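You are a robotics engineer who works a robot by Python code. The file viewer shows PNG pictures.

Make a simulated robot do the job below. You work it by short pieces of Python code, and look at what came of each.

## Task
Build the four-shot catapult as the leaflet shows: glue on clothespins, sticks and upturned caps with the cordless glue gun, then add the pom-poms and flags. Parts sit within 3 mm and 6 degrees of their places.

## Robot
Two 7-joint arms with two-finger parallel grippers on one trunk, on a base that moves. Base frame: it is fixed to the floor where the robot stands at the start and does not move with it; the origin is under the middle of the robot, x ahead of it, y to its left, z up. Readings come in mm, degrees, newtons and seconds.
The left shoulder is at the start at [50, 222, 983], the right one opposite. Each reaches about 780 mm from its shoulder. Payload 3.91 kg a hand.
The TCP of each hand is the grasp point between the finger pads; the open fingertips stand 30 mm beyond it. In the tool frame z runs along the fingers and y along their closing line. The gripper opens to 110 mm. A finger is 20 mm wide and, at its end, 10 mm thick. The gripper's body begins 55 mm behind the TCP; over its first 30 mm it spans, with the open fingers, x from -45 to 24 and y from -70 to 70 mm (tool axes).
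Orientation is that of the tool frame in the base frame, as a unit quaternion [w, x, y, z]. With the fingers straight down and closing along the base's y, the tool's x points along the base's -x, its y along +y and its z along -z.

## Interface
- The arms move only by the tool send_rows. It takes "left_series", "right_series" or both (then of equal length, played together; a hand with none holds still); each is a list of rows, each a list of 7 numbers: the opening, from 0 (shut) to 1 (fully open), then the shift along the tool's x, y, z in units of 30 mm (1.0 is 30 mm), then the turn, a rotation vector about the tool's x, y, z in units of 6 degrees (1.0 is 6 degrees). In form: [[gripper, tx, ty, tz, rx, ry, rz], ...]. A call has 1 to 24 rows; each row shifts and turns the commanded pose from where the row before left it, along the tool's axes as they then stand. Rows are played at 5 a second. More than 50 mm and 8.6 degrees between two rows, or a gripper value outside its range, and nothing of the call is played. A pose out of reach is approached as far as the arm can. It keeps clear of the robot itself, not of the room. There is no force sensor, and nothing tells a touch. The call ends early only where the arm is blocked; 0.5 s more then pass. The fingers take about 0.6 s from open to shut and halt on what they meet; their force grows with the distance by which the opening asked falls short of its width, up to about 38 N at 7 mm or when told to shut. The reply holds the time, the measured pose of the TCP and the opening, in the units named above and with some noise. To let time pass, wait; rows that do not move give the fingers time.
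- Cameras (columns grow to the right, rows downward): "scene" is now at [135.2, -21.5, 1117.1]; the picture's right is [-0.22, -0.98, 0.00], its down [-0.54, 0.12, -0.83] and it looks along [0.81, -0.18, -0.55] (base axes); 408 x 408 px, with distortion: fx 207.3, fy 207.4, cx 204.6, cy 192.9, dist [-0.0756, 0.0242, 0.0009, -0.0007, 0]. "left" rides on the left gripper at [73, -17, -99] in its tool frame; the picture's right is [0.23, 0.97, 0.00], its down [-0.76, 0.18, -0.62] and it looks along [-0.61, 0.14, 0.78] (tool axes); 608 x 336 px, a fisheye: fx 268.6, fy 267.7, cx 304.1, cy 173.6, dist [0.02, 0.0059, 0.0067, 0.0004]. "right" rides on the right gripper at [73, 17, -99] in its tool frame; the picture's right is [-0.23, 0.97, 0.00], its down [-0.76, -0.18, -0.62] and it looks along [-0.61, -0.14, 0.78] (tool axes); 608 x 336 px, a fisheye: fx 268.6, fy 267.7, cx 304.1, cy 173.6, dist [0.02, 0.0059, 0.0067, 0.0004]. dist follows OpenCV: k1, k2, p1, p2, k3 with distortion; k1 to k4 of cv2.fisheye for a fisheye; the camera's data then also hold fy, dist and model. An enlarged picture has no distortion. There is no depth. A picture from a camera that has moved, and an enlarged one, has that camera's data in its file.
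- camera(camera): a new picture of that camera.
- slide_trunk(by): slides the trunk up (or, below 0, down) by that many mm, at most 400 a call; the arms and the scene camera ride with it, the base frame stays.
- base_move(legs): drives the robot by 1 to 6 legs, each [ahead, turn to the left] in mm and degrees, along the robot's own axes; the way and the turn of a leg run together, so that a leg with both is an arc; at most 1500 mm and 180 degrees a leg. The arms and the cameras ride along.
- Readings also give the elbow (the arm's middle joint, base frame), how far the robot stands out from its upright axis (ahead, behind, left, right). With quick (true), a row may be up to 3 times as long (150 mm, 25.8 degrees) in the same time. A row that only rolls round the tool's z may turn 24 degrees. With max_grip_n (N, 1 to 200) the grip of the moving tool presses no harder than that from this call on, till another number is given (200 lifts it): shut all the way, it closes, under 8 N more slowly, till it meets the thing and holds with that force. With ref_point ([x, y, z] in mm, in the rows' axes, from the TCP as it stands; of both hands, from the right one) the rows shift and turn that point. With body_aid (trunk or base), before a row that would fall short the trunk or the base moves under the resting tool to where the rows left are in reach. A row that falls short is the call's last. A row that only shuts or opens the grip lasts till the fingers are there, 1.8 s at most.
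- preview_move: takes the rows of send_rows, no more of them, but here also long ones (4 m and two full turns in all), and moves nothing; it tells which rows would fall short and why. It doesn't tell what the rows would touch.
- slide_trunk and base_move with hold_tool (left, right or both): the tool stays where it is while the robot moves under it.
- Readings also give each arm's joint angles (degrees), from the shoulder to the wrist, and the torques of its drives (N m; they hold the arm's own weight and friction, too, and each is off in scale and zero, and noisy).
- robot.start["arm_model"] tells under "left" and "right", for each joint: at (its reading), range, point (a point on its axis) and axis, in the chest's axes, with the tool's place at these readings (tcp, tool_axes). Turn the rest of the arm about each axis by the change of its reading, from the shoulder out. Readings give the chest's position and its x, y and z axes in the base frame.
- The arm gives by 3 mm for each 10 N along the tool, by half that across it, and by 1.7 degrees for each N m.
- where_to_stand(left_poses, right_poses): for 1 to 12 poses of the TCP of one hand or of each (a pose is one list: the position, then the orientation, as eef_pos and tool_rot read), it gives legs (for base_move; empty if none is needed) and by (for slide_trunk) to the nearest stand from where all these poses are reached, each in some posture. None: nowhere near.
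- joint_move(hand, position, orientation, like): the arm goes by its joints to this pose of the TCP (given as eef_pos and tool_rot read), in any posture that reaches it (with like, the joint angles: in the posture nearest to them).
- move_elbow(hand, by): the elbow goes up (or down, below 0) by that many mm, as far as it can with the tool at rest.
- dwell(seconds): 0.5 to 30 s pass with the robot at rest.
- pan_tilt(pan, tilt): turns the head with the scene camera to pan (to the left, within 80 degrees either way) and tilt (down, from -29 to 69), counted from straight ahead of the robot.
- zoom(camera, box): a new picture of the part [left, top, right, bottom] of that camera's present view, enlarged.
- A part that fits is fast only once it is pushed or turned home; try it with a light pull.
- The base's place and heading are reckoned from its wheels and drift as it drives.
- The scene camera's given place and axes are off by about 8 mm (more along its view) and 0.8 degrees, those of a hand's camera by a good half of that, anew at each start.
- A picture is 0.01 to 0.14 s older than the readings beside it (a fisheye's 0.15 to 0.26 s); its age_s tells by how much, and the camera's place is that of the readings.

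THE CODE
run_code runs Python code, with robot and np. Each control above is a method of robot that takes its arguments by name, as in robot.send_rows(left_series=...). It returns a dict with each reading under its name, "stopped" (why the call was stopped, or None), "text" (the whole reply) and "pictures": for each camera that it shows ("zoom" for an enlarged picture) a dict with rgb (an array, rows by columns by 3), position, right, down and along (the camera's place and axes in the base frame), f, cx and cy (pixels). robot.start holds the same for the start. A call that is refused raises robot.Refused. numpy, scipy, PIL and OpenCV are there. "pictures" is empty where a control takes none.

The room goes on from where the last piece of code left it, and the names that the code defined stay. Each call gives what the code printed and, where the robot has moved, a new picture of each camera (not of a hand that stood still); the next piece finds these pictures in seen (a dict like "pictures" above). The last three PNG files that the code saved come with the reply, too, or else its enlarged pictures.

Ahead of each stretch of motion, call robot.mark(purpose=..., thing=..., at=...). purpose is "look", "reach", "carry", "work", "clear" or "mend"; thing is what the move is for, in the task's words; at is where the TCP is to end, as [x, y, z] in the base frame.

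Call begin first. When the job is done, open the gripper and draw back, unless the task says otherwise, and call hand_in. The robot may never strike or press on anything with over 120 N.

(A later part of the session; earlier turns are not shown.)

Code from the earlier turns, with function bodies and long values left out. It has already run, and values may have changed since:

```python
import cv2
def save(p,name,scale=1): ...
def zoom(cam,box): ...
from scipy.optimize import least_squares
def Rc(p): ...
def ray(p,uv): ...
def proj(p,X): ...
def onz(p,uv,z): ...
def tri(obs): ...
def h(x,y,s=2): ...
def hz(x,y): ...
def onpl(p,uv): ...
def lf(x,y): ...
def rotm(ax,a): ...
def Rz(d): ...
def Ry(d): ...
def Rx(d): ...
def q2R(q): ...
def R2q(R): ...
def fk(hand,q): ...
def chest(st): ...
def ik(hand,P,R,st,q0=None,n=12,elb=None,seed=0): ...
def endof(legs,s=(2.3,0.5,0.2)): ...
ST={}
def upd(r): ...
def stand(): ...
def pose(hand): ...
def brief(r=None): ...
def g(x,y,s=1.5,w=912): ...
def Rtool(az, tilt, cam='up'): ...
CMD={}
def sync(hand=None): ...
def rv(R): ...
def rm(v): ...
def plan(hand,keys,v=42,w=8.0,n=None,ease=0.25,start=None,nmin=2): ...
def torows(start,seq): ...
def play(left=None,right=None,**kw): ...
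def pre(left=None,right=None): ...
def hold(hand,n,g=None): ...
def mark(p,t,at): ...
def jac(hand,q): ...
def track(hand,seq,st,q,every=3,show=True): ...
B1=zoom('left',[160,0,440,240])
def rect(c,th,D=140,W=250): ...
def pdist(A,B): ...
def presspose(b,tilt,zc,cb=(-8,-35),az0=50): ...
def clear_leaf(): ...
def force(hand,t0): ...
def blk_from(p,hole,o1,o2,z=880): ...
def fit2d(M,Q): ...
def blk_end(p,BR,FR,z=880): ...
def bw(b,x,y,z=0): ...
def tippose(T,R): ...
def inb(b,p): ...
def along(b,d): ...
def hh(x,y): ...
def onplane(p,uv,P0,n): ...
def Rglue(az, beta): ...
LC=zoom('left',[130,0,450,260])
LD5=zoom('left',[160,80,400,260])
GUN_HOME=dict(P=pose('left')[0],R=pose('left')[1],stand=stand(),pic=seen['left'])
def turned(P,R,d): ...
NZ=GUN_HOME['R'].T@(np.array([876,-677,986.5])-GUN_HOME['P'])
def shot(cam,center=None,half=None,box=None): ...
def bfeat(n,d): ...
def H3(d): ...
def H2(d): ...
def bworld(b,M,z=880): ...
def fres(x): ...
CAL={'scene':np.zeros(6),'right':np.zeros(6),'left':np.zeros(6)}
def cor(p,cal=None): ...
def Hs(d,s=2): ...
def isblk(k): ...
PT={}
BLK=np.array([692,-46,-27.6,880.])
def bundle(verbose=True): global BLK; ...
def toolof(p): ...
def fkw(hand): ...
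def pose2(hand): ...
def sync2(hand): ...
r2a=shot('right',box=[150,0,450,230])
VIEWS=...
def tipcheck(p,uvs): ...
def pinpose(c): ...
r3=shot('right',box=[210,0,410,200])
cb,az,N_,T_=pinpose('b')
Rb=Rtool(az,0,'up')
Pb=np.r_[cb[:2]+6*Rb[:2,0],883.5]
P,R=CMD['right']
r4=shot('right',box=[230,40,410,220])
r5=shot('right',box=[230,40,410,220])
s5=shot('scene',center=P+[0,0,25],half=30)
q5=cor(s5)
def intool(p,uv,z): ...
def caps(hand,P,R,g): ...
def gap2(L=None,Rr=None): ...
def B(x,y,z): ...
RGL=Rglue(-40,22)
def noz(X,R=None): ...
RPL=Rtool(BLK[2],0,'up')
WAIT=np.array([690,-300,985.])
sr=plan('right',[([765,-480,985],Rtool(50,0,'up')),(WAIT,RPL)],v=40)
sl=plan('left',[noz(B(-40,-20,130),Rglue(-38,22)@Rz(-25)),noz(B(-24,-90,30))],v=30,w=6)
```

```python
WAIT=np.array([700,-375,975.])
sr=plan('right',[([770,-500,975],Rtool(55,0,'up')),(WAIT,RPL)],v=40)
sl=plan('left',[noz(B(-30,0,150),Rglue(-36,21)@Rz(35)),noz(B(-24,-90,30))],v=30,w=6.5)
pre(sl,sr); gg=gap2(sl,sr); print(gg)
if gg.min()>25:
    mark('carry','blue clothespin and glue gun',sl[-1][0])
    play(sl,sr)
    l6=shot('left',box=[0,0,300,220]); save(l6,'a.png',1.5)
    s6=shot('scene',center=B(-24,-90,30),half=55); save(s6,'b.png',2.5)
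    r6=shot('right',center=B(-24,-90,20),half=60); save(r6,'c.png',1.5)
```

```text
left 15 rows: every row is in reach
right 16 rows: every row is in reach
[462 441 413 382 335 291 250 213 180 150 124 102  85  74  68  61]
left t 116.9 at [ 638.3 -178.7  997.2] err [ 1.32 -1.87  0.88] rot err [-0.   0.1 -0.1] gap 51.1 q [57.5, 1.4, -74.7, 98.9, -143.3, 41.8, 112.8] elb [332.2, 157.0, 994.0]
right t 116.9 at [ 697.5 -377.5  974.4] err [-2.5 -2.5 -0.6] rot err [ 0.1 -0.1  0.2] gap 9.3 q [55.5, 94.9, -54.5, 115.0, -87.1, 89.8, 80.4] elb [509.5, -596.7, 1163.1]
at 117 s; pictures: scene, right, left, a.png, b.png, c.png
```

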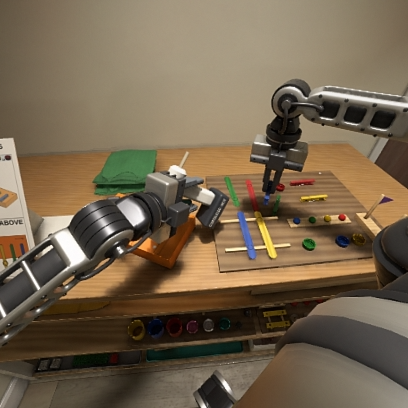

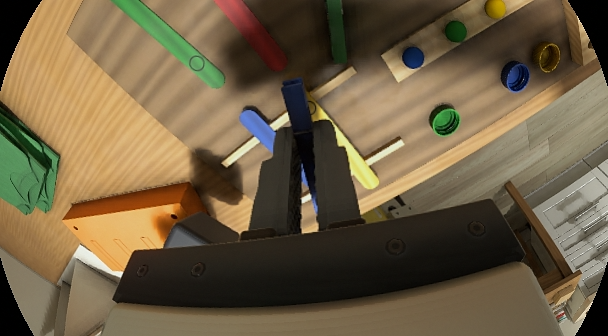

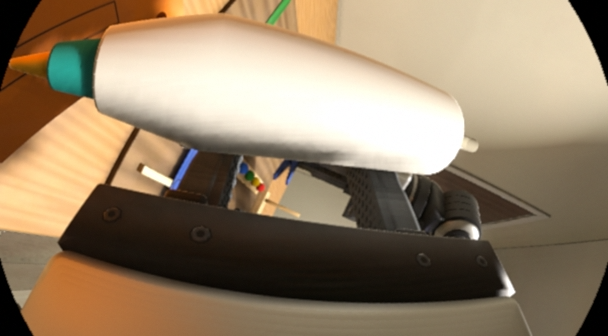

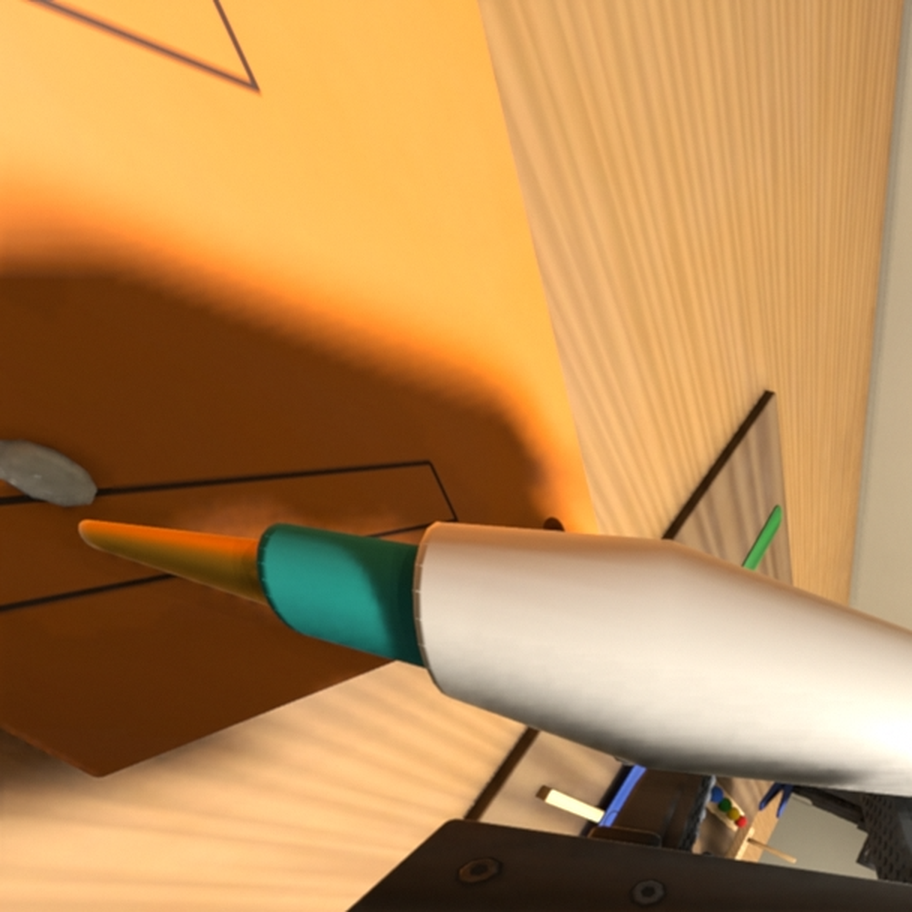

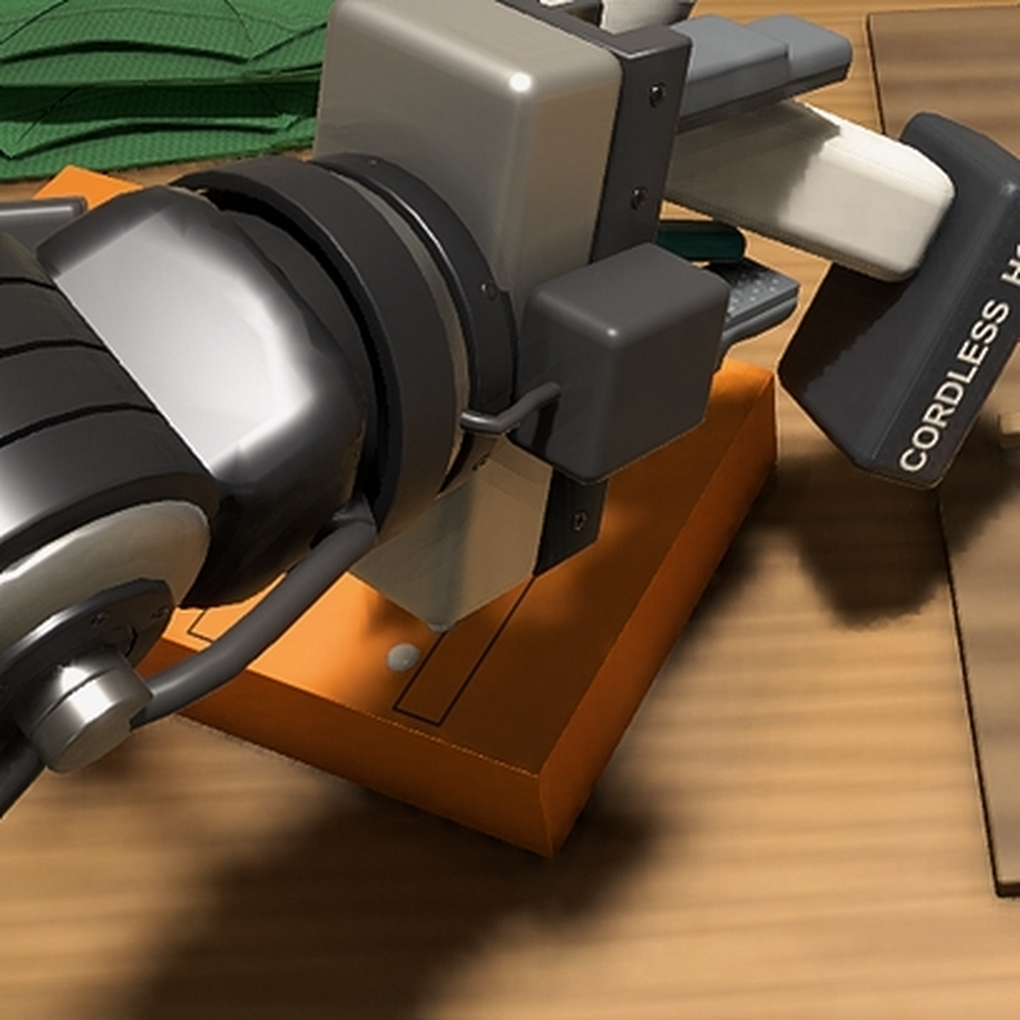

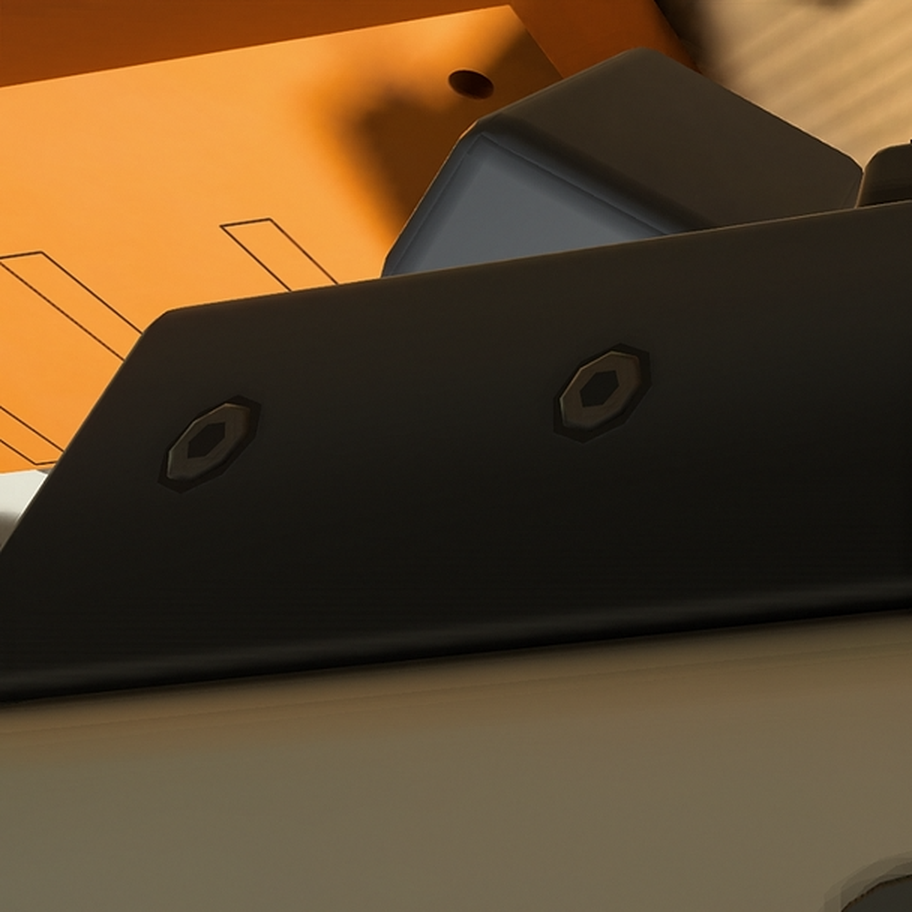

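```python
s7=shot('scene',box=[165,145,240,235]); save(s7,'a.png',3)
l7=shot('left',box=[150,80,480,260]); save(l7,'b.png',2)
l8=shot('left',box=[0,0,120,120]); save(l8,'c.png',1.5)
print(ST['left_joint torques'])
print('drop',inb(BLK,onz(cor(s6),h(402,660,2.5),881)))
```

```text
[8.68, -6.9, 8.19, 3.14, -0.32, -1.54, -0.16]
drop [-54.54 -78.78]
at 117 s; pictures: a.png, b.png, c.png
```

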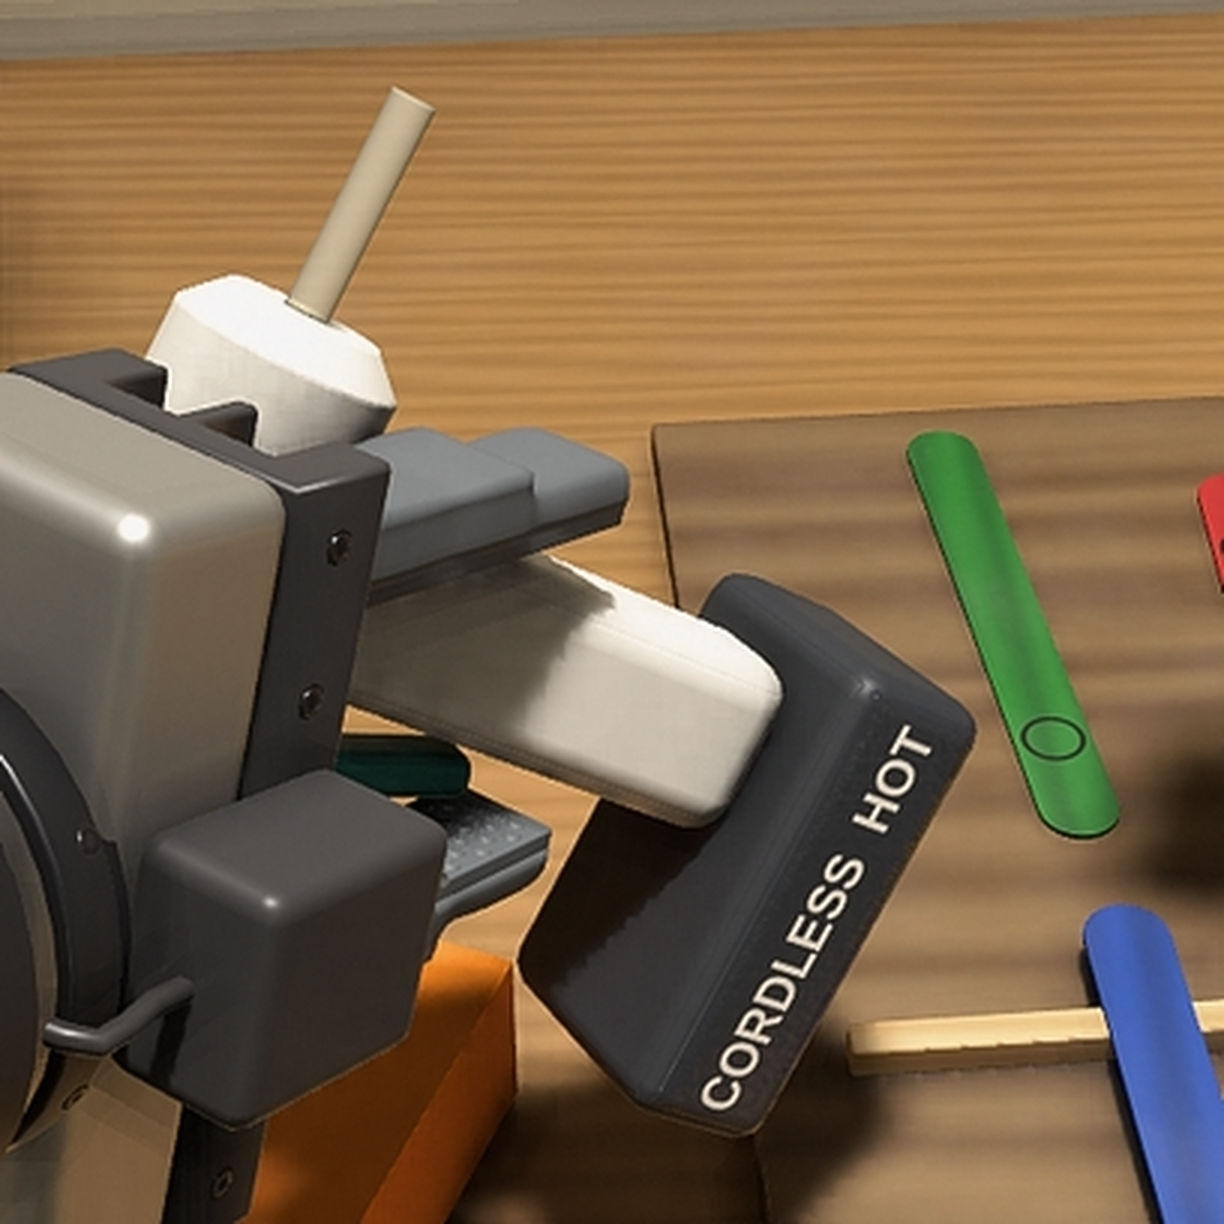

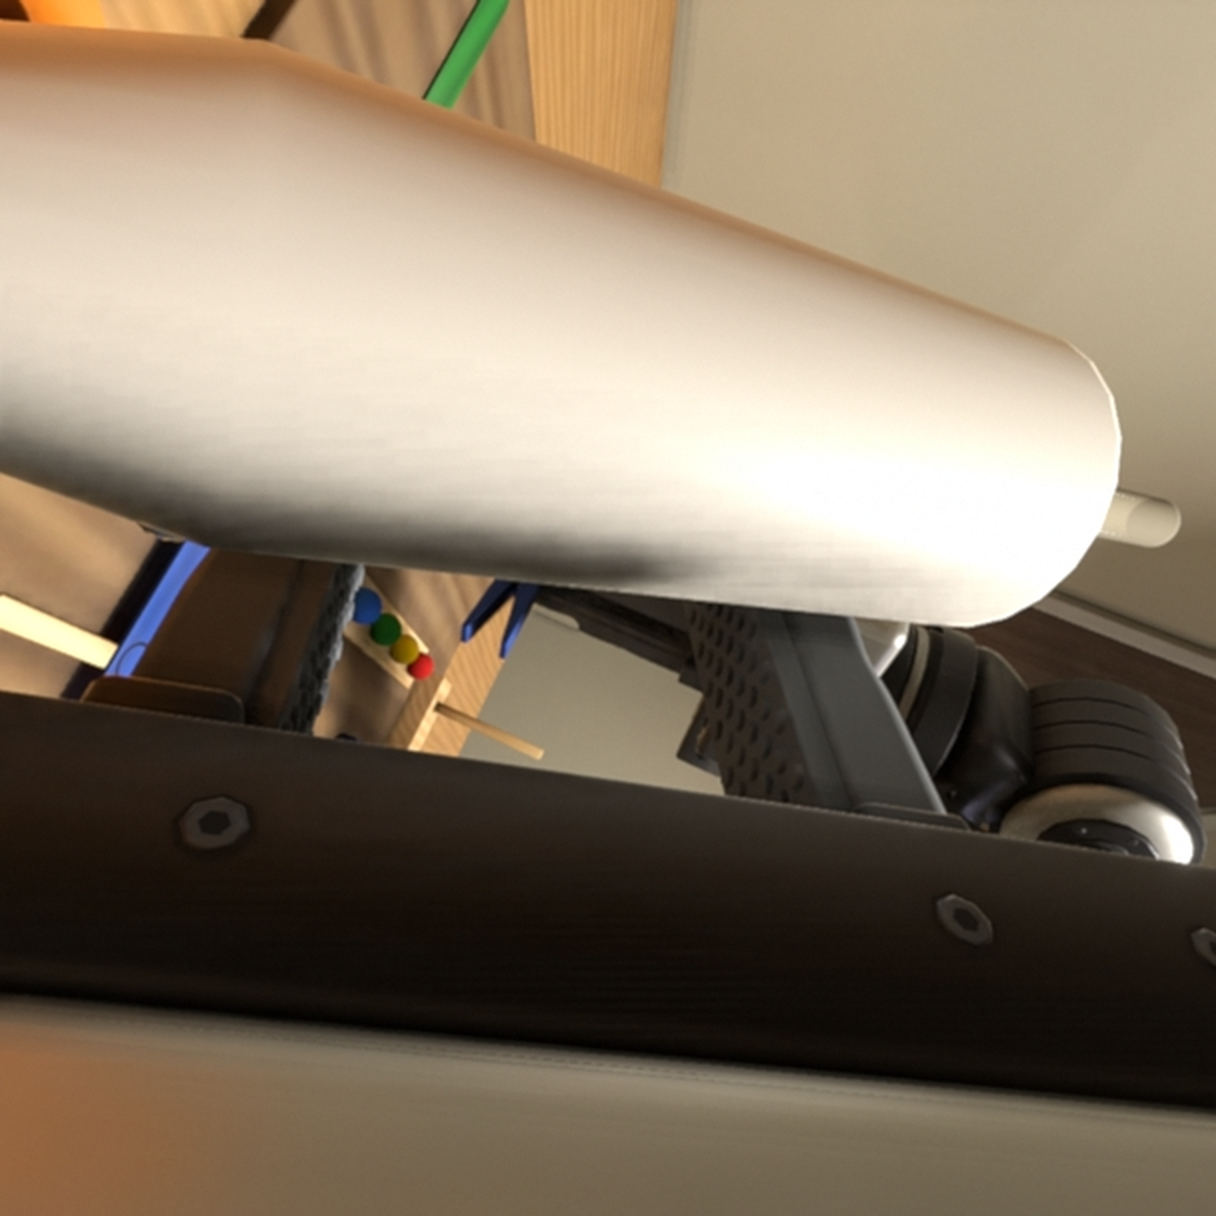

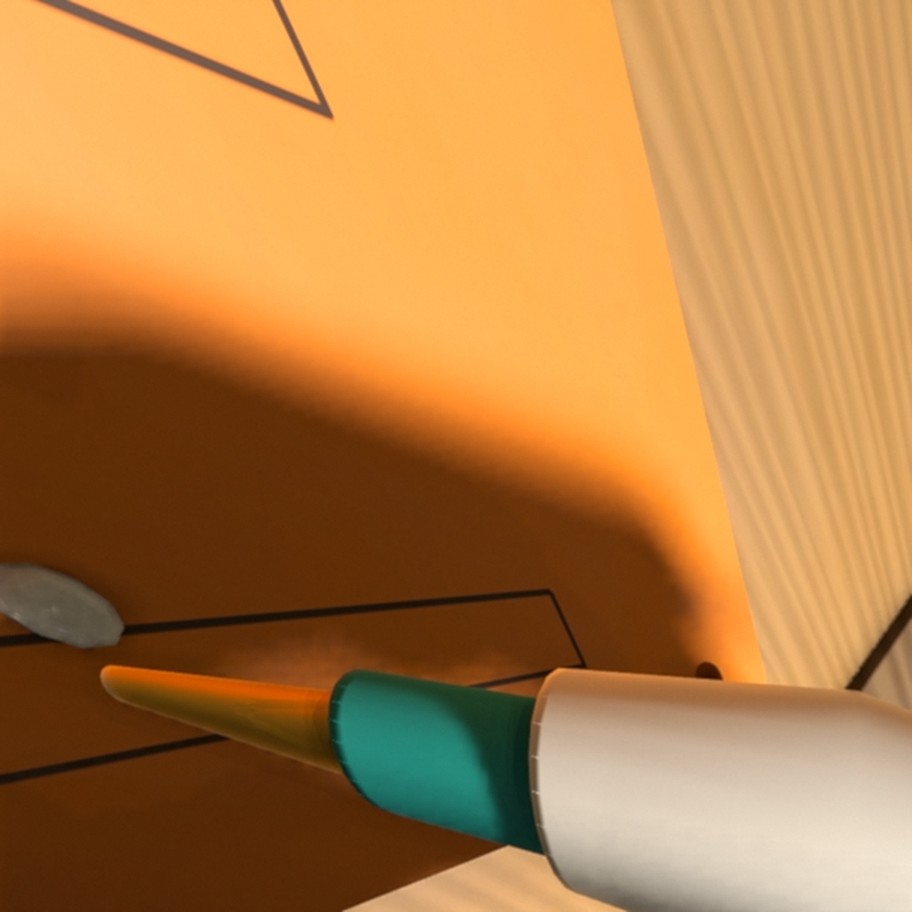

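```python
PL,RL=pose2('left')
# left camera offset from its fingertip views: about +2 in tool x, -2 in tool y at the tips
def ltool(p,uv,y):
    P,R=toolof(p); return (onplane(cor(p),uv,P+y*R[:,1],R[:,1])-P)@R
print('before',ltool(dict(LD5,cam='left'),(0,0),-99) if False else '')
GH=dict(GUN_HOME['pic'],cam='left'); print('nozzle at home',ltool(GH,(71.5,67),-100),'stick',ltool(GH,(497,150),79))
nz=ltool(l8,h(103,678,1.5),-100); print('nozzle now',nz,'stick',ltool(l7,h(1153,520),79))
q7=cor(s7)
def sct(uv,y): return (onplane(q7,h(*uv,3),PL+y*RL[:,1],RL[:,1])-PL)@RL
print('stick end',sct((413,100),79),'stick root',sct((309,310),44),'batt rear top corner',sct((866,690),29),'batt rear bot corner',sct((968,725),29),'batt front',sct((745,1125),-48))
X=PL+RL@nz; print(X,inb(BLK,X))
print('outline by left cam',[inb(BLK,onz(cor(l8),h(*u,1.5),880)) for u in [(550,592),(585,666),(331,116)]])
```

```text
before 
nozzle at home [  39.92 -100.02  -17.03] stick [ 39.76  79.01 -14.07]
nozzle now [  51.33 -100.    -44.22] stick [31.77 79.    2.09]
stick end [39.16 79.   26.06] stick root [45.32 44.   17.33] batt rear top corner [-69.48  29.     1.05] batt rear bot corner [-83.96  29.     3.96] batt front [-64.24 -48.    11.21]
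[611.39 -87.27 919.89] [-49.51 -69.89]
outline by left cam [array([ 15.63, -76.77]), array([ 15.64, -89.18]), array([ 16.33, -30.57])]
at 117 s; pictures: none, as the robot has not moved
```

```python
NZ=ltool(l8,h(103,678,1.5),-93); print(NZ)
sync2('left'); X0=CMD['left'][0]+CMD['left'][1]@NZ
X1=X0+Rz(BLK[2])@[24,-11.5,0]; print(inb(BLK,X0),X0[2])
mark('mend','glue gun',noz(X1,Rglue(-40,0))[0])
sq=plan('left',[noz(X1,Rglue(-40,0))],v=12,w=3.5); print(gap2(sq))
play(left=sq+[sq[-1]]*3)
l9=shot('left',box=[0,0,160,160]); save(l9,'a.png',1.5)
s9=shot('scene',box=[125,150,240,280]); save(s9,'b.png',3)
```

```text
[ 53.16 -93.   -48.84]
[-50.72 -67.72] 928.1046478670696
[61 61 61 60 60 60 60 60]
left t 119.3 at [ 629.3 -179.  1021.3] err [-1.41 -0.95  0.19] rot err [ 0.4 -0.   0. ] gap 51.0 q [40.3, 1.9, -66.8, 101.0, -154.0, 22.8, 103.2] elb [284.5, 128.8, 925.7]
at 119 s; pictures: scene, left, a.png, b.png
```

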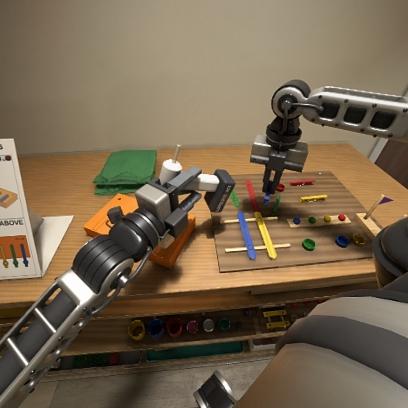

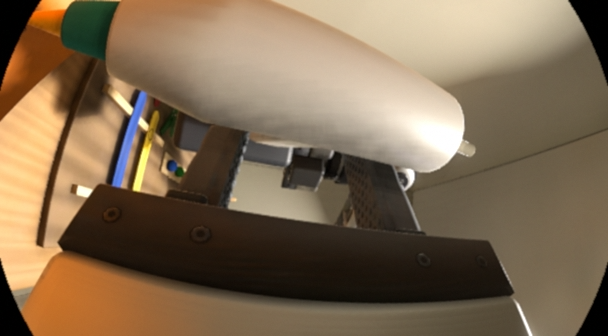

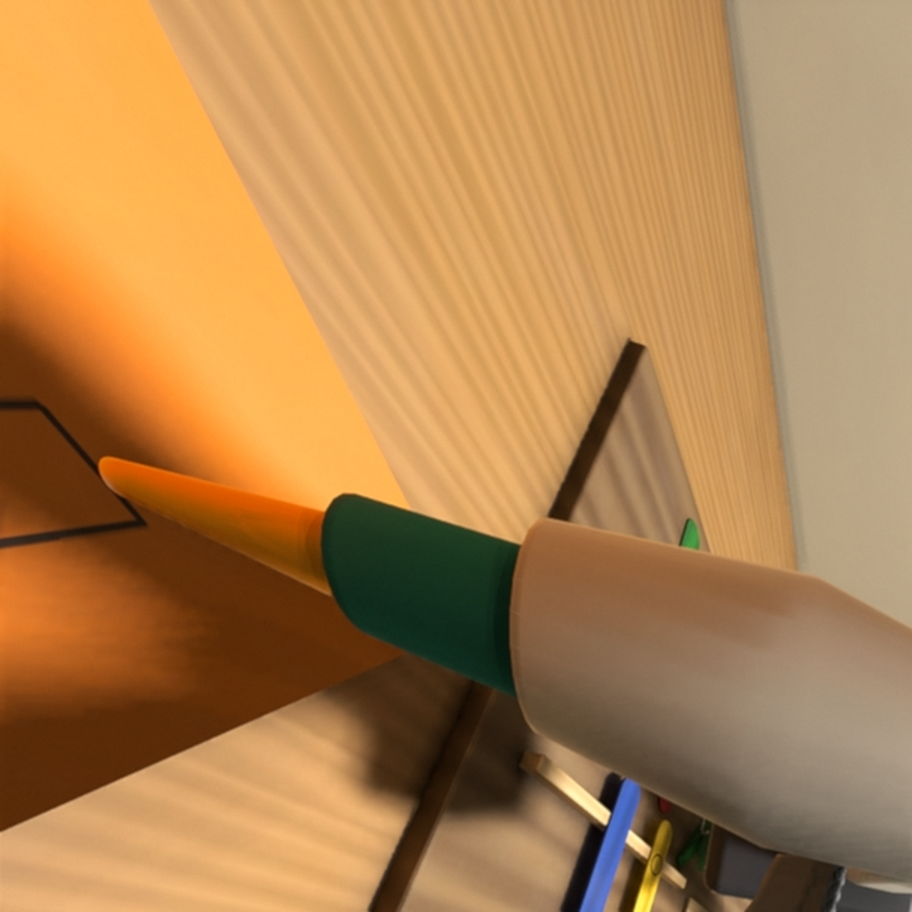

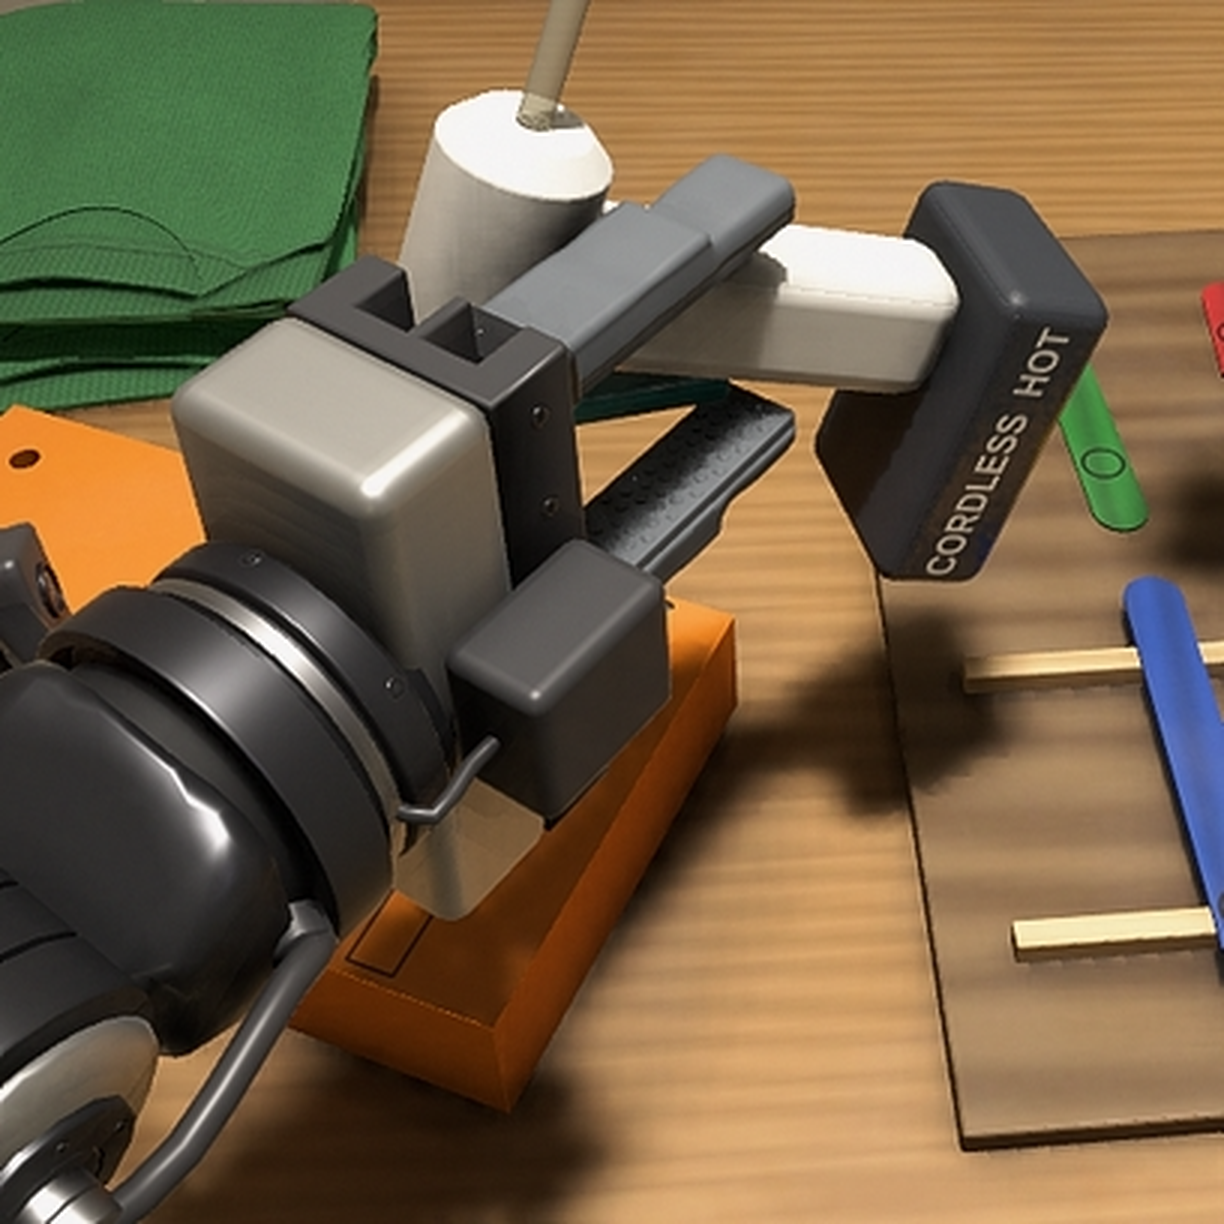

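```python
l10=shot('left',box=[0,0,8,130]); save(l10,'a.png',1.5)
l11=shot('left',box=[400,80,560,240]); save(l11,'b.png',1)
PL,RL=pose2('left'); q9=cor(s9)
print('nozzle',ltool(l9,h(103,468,1.5),-95))
for n,uv,y in [('stick root',(537,122),44),('batt rear top corner',(1015,297),29),('batt rear bot',(1106,312),29),('batt front bot',(965,580),-48),('batt front top',(888,575),-48)]:
    print(n,(onplane(q9,h(*uv,3),PL+y*RL[:,1],RL[:,1])-PL)@RL)
```

```text
nozzle [ 63.99 -95.01 -39.84]
stick root [37.53 44.    8.46]
batt rear top corner [-63.85  29.    30.85]
batt rear bot [-80.69  29.    36.75]
batt front bot [-59.91 -48.    26.14]
batt front top [-45.13 -48.    17.75]
at 119 s; pictures: a.png, b.png
```

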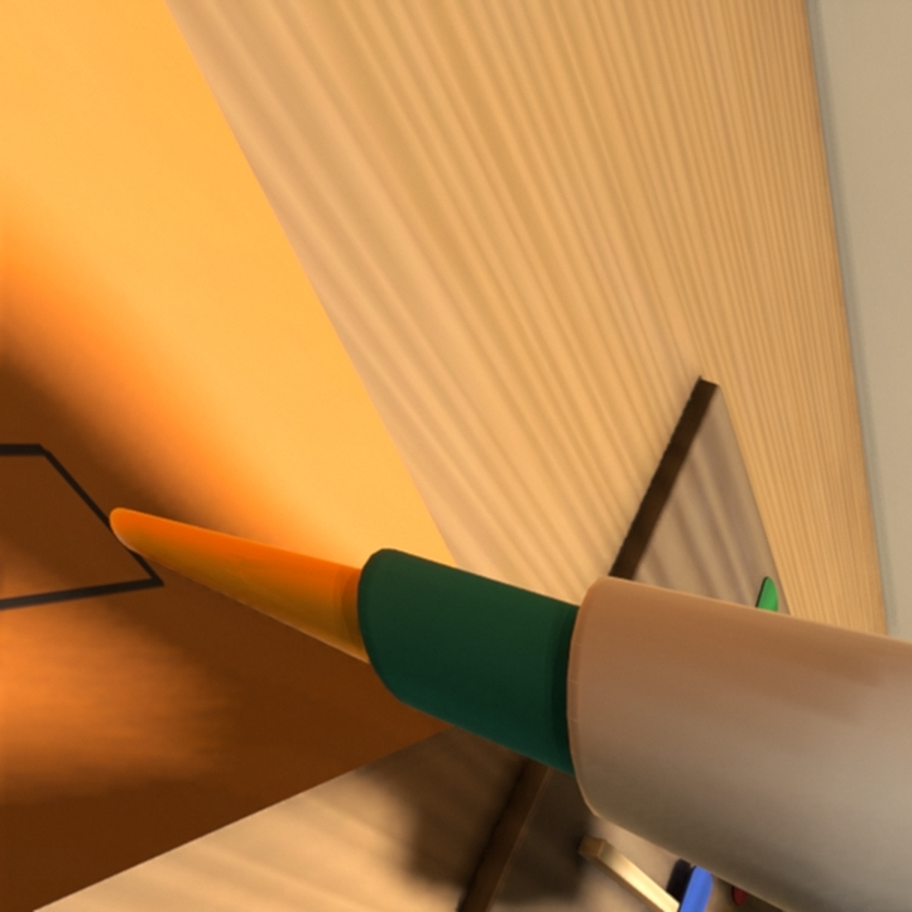

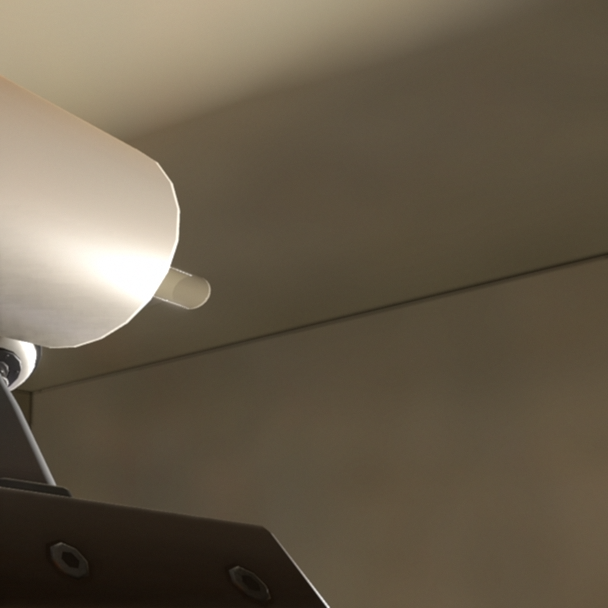

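```python
GM=dict(noz=(99,0,135),root=(-43,0,135),end=(-79,0,135),rtL=(-28.5,23.5,24),rbL=(-28.5,23.5,1.5),fbL=(49.5,23.5,1.5),ftL=(49.5,23.5,24),rbR=(-28.5,-23.5,1.5),rtR=(-28.5,-23.5,24),fbR=(49.5,-23.5,1.5),ftR=(49.5,-23.5,24),trig=(23,0,73))
def fitgun(obs,P0,R0_):
    def f(x):
        R=rm(x[3:]/100)@R0_; return np.concatenate([(proj(cor(p),P0+x[:3]+R@np.array(GM[k],float))-uv)*np.linalg.norm(P0-p['position'])/p['f']*w for p,k,uv,w in obs])
    so=least_squares(f,np.zeros(6)); print('res',so.fun); return P0+so.x[:3],rm(so.x[3:]/100)@R0_
Rgt0=np.c_[[0,-1,0],np.cross([.951,0,-.309],[0,-1,0]),[.951,0,-.309]]
obs=[(l9,'noz',h(103,468,1.5),1),(l11,'end',(193,291),1),(s9,'root',h(537,122,3),1),(s9,'rtL',h(1015,297,3),.5),(s9,'rbL',h(1102,315,3),.5),(s9,'fbL',h(962,575,3),.5),(s9,'ftL',h(890,570,3),.5),(s9,'rbR',h(1012,195,3),.5)]
Pgun,Rgun=fitgun(obs,PL+RL@np.array([-90,0,29.]),RL@Rgt0)
Rgt=RL.T@Rgun; Pgt=RL.T@(Pgun-PL); print(Rgt,Pgt,'TCP in gun',-Rgt.T@Pgt,'\nup',Rgun[2])
def gunpose(P,R): Rt=R@Rgt.T; return np.array(P,float)-Rt@Pgt,Rt
az_now=np.degrees(np.arctan2(Rgun[1,2],Rgun[0,2])); print(az_now)
Pst=B(-12,-15,0)
k1=gunpose(Pgun+[0,10,15],Rz(az_now)@Ry(65)); k2=gunpose(Pst+[-25,-25,55],Rz(38)@Ry(15)); k3=gunpose(Pst+[0,0,25],Rz(33))
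for k in (k1,k2,k3): print(k[0],k[1][:,2])
sq=plan('left',[k1,k2,k3],v=18,w=5); pre(left=sq); print(gap2(sq))
for s in sq[::3]:
    R=s[1]@Rgt; P=s[0]+s[1]@Pgt; print(np.round(R[2],2),min((P+R@np.array(v))[2] for v in GM.values()).round(),(s[0]-190*s[1][:,2]).round())
```

```text
res [ 1.03  0.23 -2.19 -0.39 -7.05  2.57 -3.35  2.44 -3.92  1.67 -3.18  1.08 -3.77  1.23 -3.29  2.57]
[[ 0.22 -0.82  0.53]
 [-0.92  0.    0.38]
 [-0.31 -0.57 -0.76]] [-27.78 -42.46  83.87] TCP in gun [-6.84 25.47 94.41] 
up [-0.92 -0.    0.38]
104.84545214802026
[ 629.96 -168.46 1038.86] [ 0.76 -0.64 -0.03]
[ 643.11  -49.37 1027.83] [-0.04 -0.76 -0.65]
[650.14 -37.78 999.27] [ 0.05 -0.65 -0.76]
left 22 rows: every row is in reach
[ 65  72  81  92 103 114 126 138 150 157 164 171 178 185 191 198 202 204 206 207 208 208]
[-0.92  0.    0.39] 939.0 [ 485.  -53. 1029.]
[-0.86 -0.05  0.51] 943.0 [ 502.  -13. 1054.]
[-0.76 -0.11  0.64] 936.0 [ 533.   32. 1072.]
[-0.64 -0.13  0.76] 930.0 [ 566.   67. 1093.]
[-0.5  -0.11  0.86] 926.0 [ 600.   89. 1116.]
[-0.35 -0.06  0.93] 924.0 [ 632.   97. 1138.]
[-0.17 -0.    0.99] 921.0 [ 648.   93. 1153.]
[-0. -0.  1.] 906.0 [ 641.   86. 1143.]
at 119 s; pictures: scene
```

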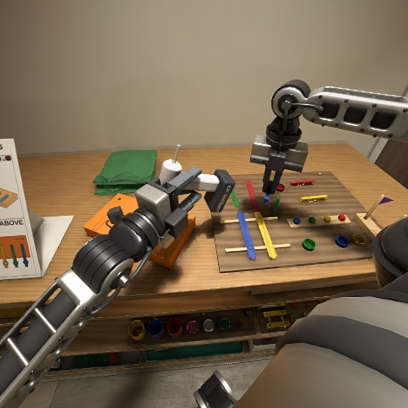

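```python
def boxe(lo,hi):
    c=[np.array([x,y,z],float) for x in (lo[0],hi[0]) for y in (lo[1],hi[1]) for z in (lo[2],hi[2])]
    return [(a,b) for i,a in enumerate(c) for b in c[i+1:] if (a!=b).sum()==1]
def circ(c,r,e1,e2,n=24):
    t=np.linspace(0,2*np.pi,n+1); p=np.array(c,float)+r*(np.outer(np.cos(t),e1)+np.outer(np.sin(t),e2)); return list(zip(p,p[1:]))
GUNE=boxe((-30,-25,0),(51,25,26))+boxe((-26,-12,26),(7,12,116))+[(np.array([99,0,135.]),np.array([-79,0,135.]))]+circ((-36,0,135),19,[0,1,0],[0,0,1])+circ((45,0,135),19,[0,1,0],[0,0,1])
def fingers(g): return boxe((-10,g/2,-55),(10,g/2+10,30))+boxe((-10,-g/2-10,-55),(10,-g/2,30))
def overlay(p,items,name,s=2):
    im=cv2.resize(np.ascontiguousarray(p['rgb']).astype(np.uint8),None,fx=s,fy=s,interpolation=cv2.INTER_CUBIC); q=cor(p)
    for E,P,R,col in items:
        for a,b in E:
            X=np.linspace(a,b,6)@R.T+P
            if (((X-q['position'])@q['along'])<5).any(): continue
            u=(proj(q,X)+.5)*s-.5
            cv2.polylines(im,[np.int32(u*16)],False,col,1,cv2.LINE_AA,4)
    if name: save(im,name)
    return im
overlay(s9,[(GUNE,Pgun,Rgun,(255,255,0)),(fingers(51),PL,RL,(0,255,255))],'a.png',3)
lf=shot('left',box=[60,0,520,300]); overlay(lf,[(GUNE,Pgun,Rgun,(255,0,0)),(fingers(51),PL,RL,(0,255,255))],'b.png',2)
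rr=shot('right',box=[100,150,300,310]); overlay(rr,[(GUNE,Pgun,Rgun,(255,255,0))],'c.png',1.5)
```

```text
at 119 s; pictures: a.png, b.png, c.png
```

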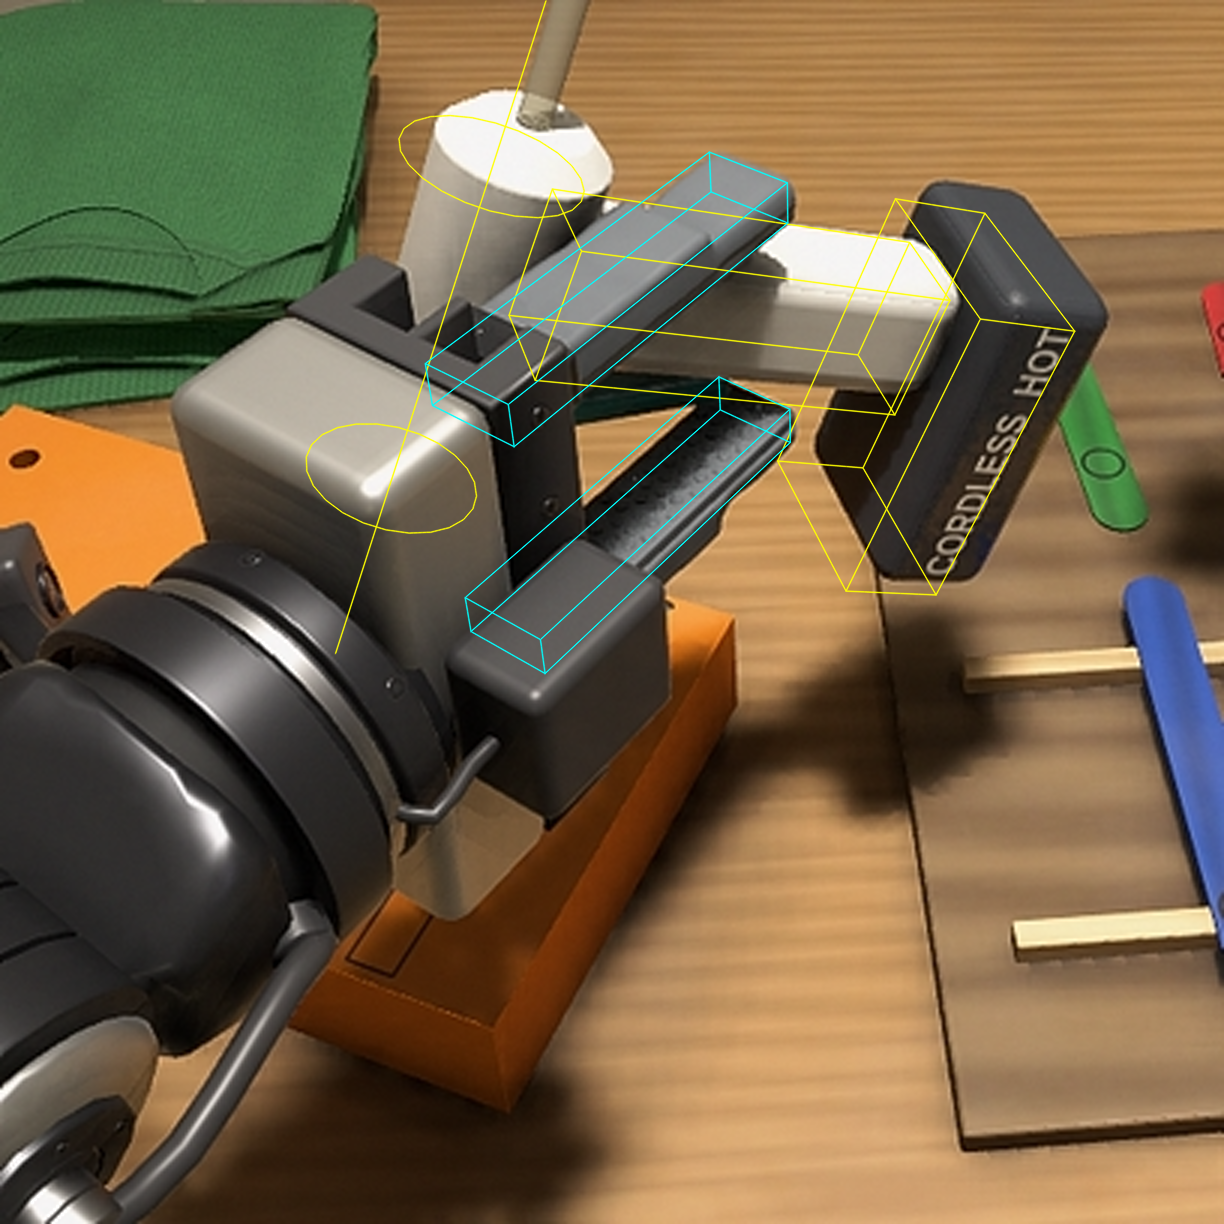

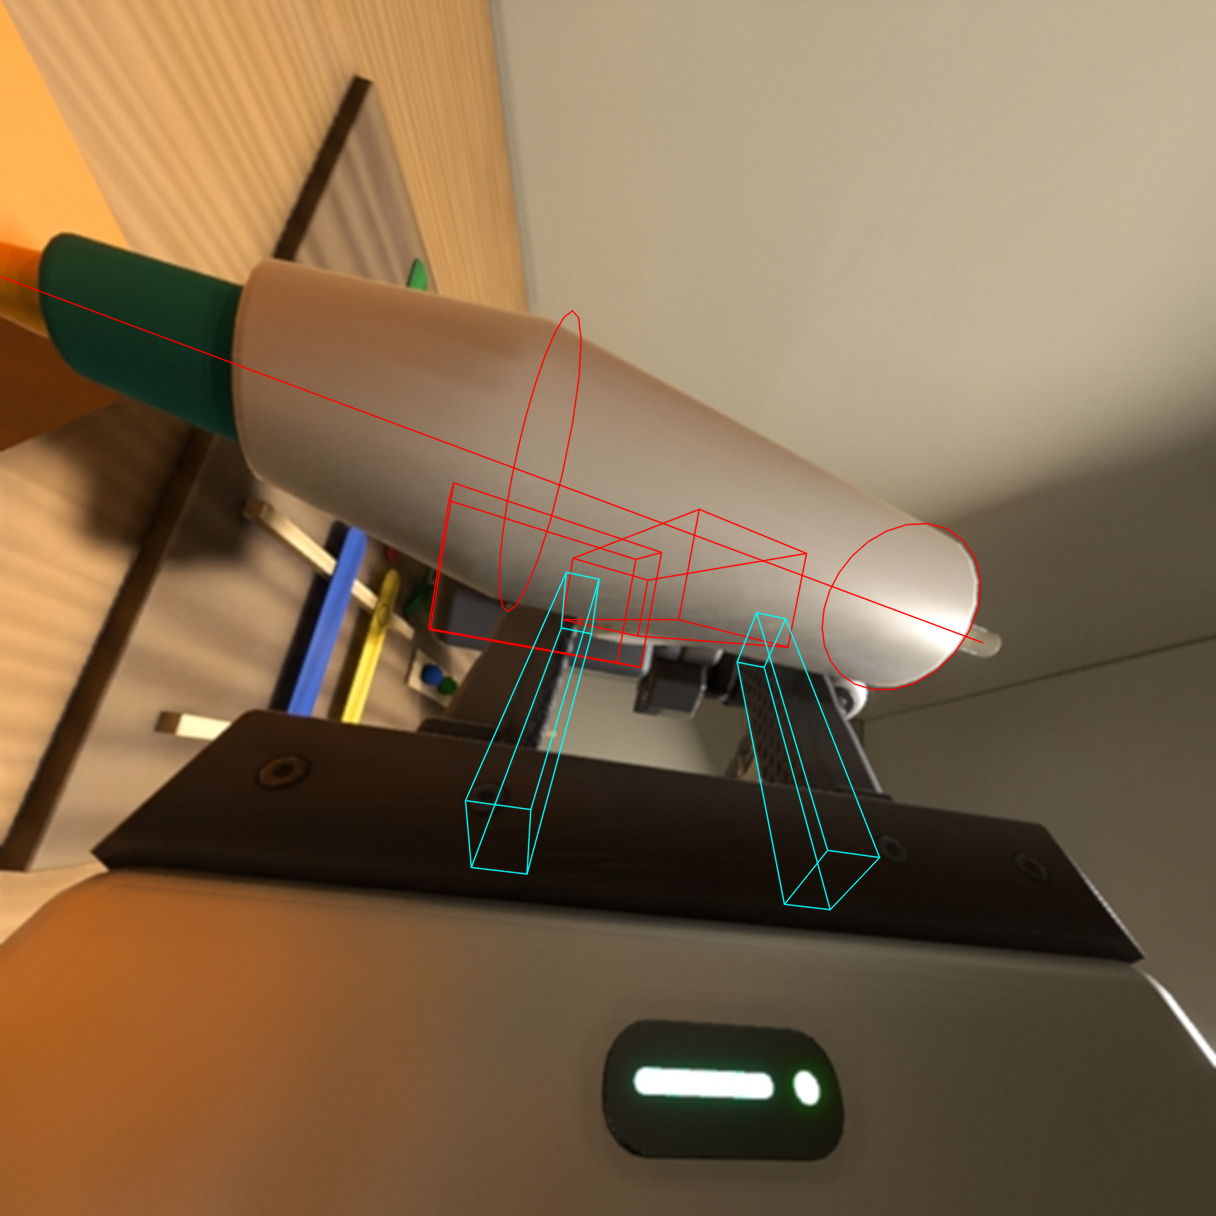

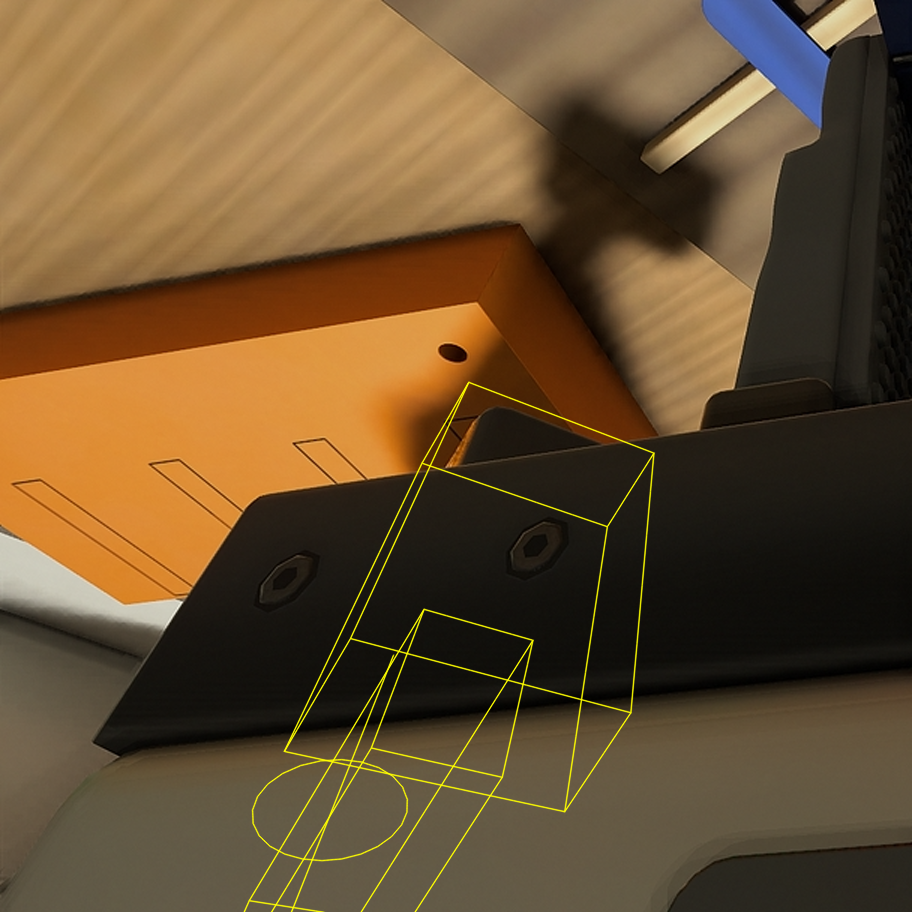

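```python
# calibrate the left camera from its fingertip views
def calfit():
    obs=[(dict(LC,cam='left'),h(*uv),t) for uv,t in [((435,574),(9.4,-43,30)),((435,668),(-9.4,-43,30)),((899,669),(9.4,43,30)),((861,750),(-9.4,43,30))]]
    obs+=[(dict(B1,cam='left'),h(*uv),t) for uv,t in [((243,573),(9.4,-57,30)),((246,691),(-9.4,-57,30)),((975,726),(9.4,57,30)),((922,823),(-9.4,57,30))]]
    # rail screws: mirror of what the right camera sees
    Pr,Rr=toolof(r2a); scr=[]
    def f(x):
        o=[]
        for p,uv,t in obs:
            P,R=toolof(p); o.append((proj(cor(p,{'left':x}),P+R@np.array(t))-uv)*150/p['f']/0.4)
        o.append((proj(cor(l8,{'left':x}),[B(18.8,-83.75,0),B(18.8,-96.25,0),B(18.8,-36.25,0)])-np.array([h(*u,1.5) for u in [(550,592),(585,666),(331,116)]])).ravel()*110/l8['f']/2)
        o.append(x/[3.5,3.5,4,8,8,8]); return np.concatenate(o)
    so=least_squares(f,np.zeros(6)); print(so.x,so.fun); return so.x
CAL['left']=calfit()
mark('mend','glue gun',CMD['left'][0])
play(left=hold('left',2,0.0),max_grip_n=20)
PL,RL=pose2('left')
l12=shot('left',box=[0,0,160,160]); l13=shot('left',box=[400,80,560,240]); save(np.hstack([l12['rgb'],l13['rgb']]),'a.png',1.5)
s12=shot('scene',box=[125,135,245,275]); save(s12,'b.png',3)
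```

```text
[-0.11  1.54  3.18 -7.11 14.56  5.17] [ 0.39 -0.52 -1.51 -0.34  0.48  1.21  0.73  0.29 -0.27  0.01 -0.08 -1.05 -0.47  0.92  0.9  -1.4   0.3   1.33  0.18  1.08 -0.4   1.29 -0.03  0.44  0.79 -0.89
  1.82  0.65]
left t 120.3 at [ 628.9 -179.1 1020.8] err [-1.81 -1.05 -0.31] rot err [ 0.4 -0.   0. ] gap 48.5 q [40.1, 1.9, -66.7, 101.1, -154.0, 22.9, 103.1] elb [282.9, 129.2, 926.5]
at 120 s; pictures: scene, a.png, b.png
```

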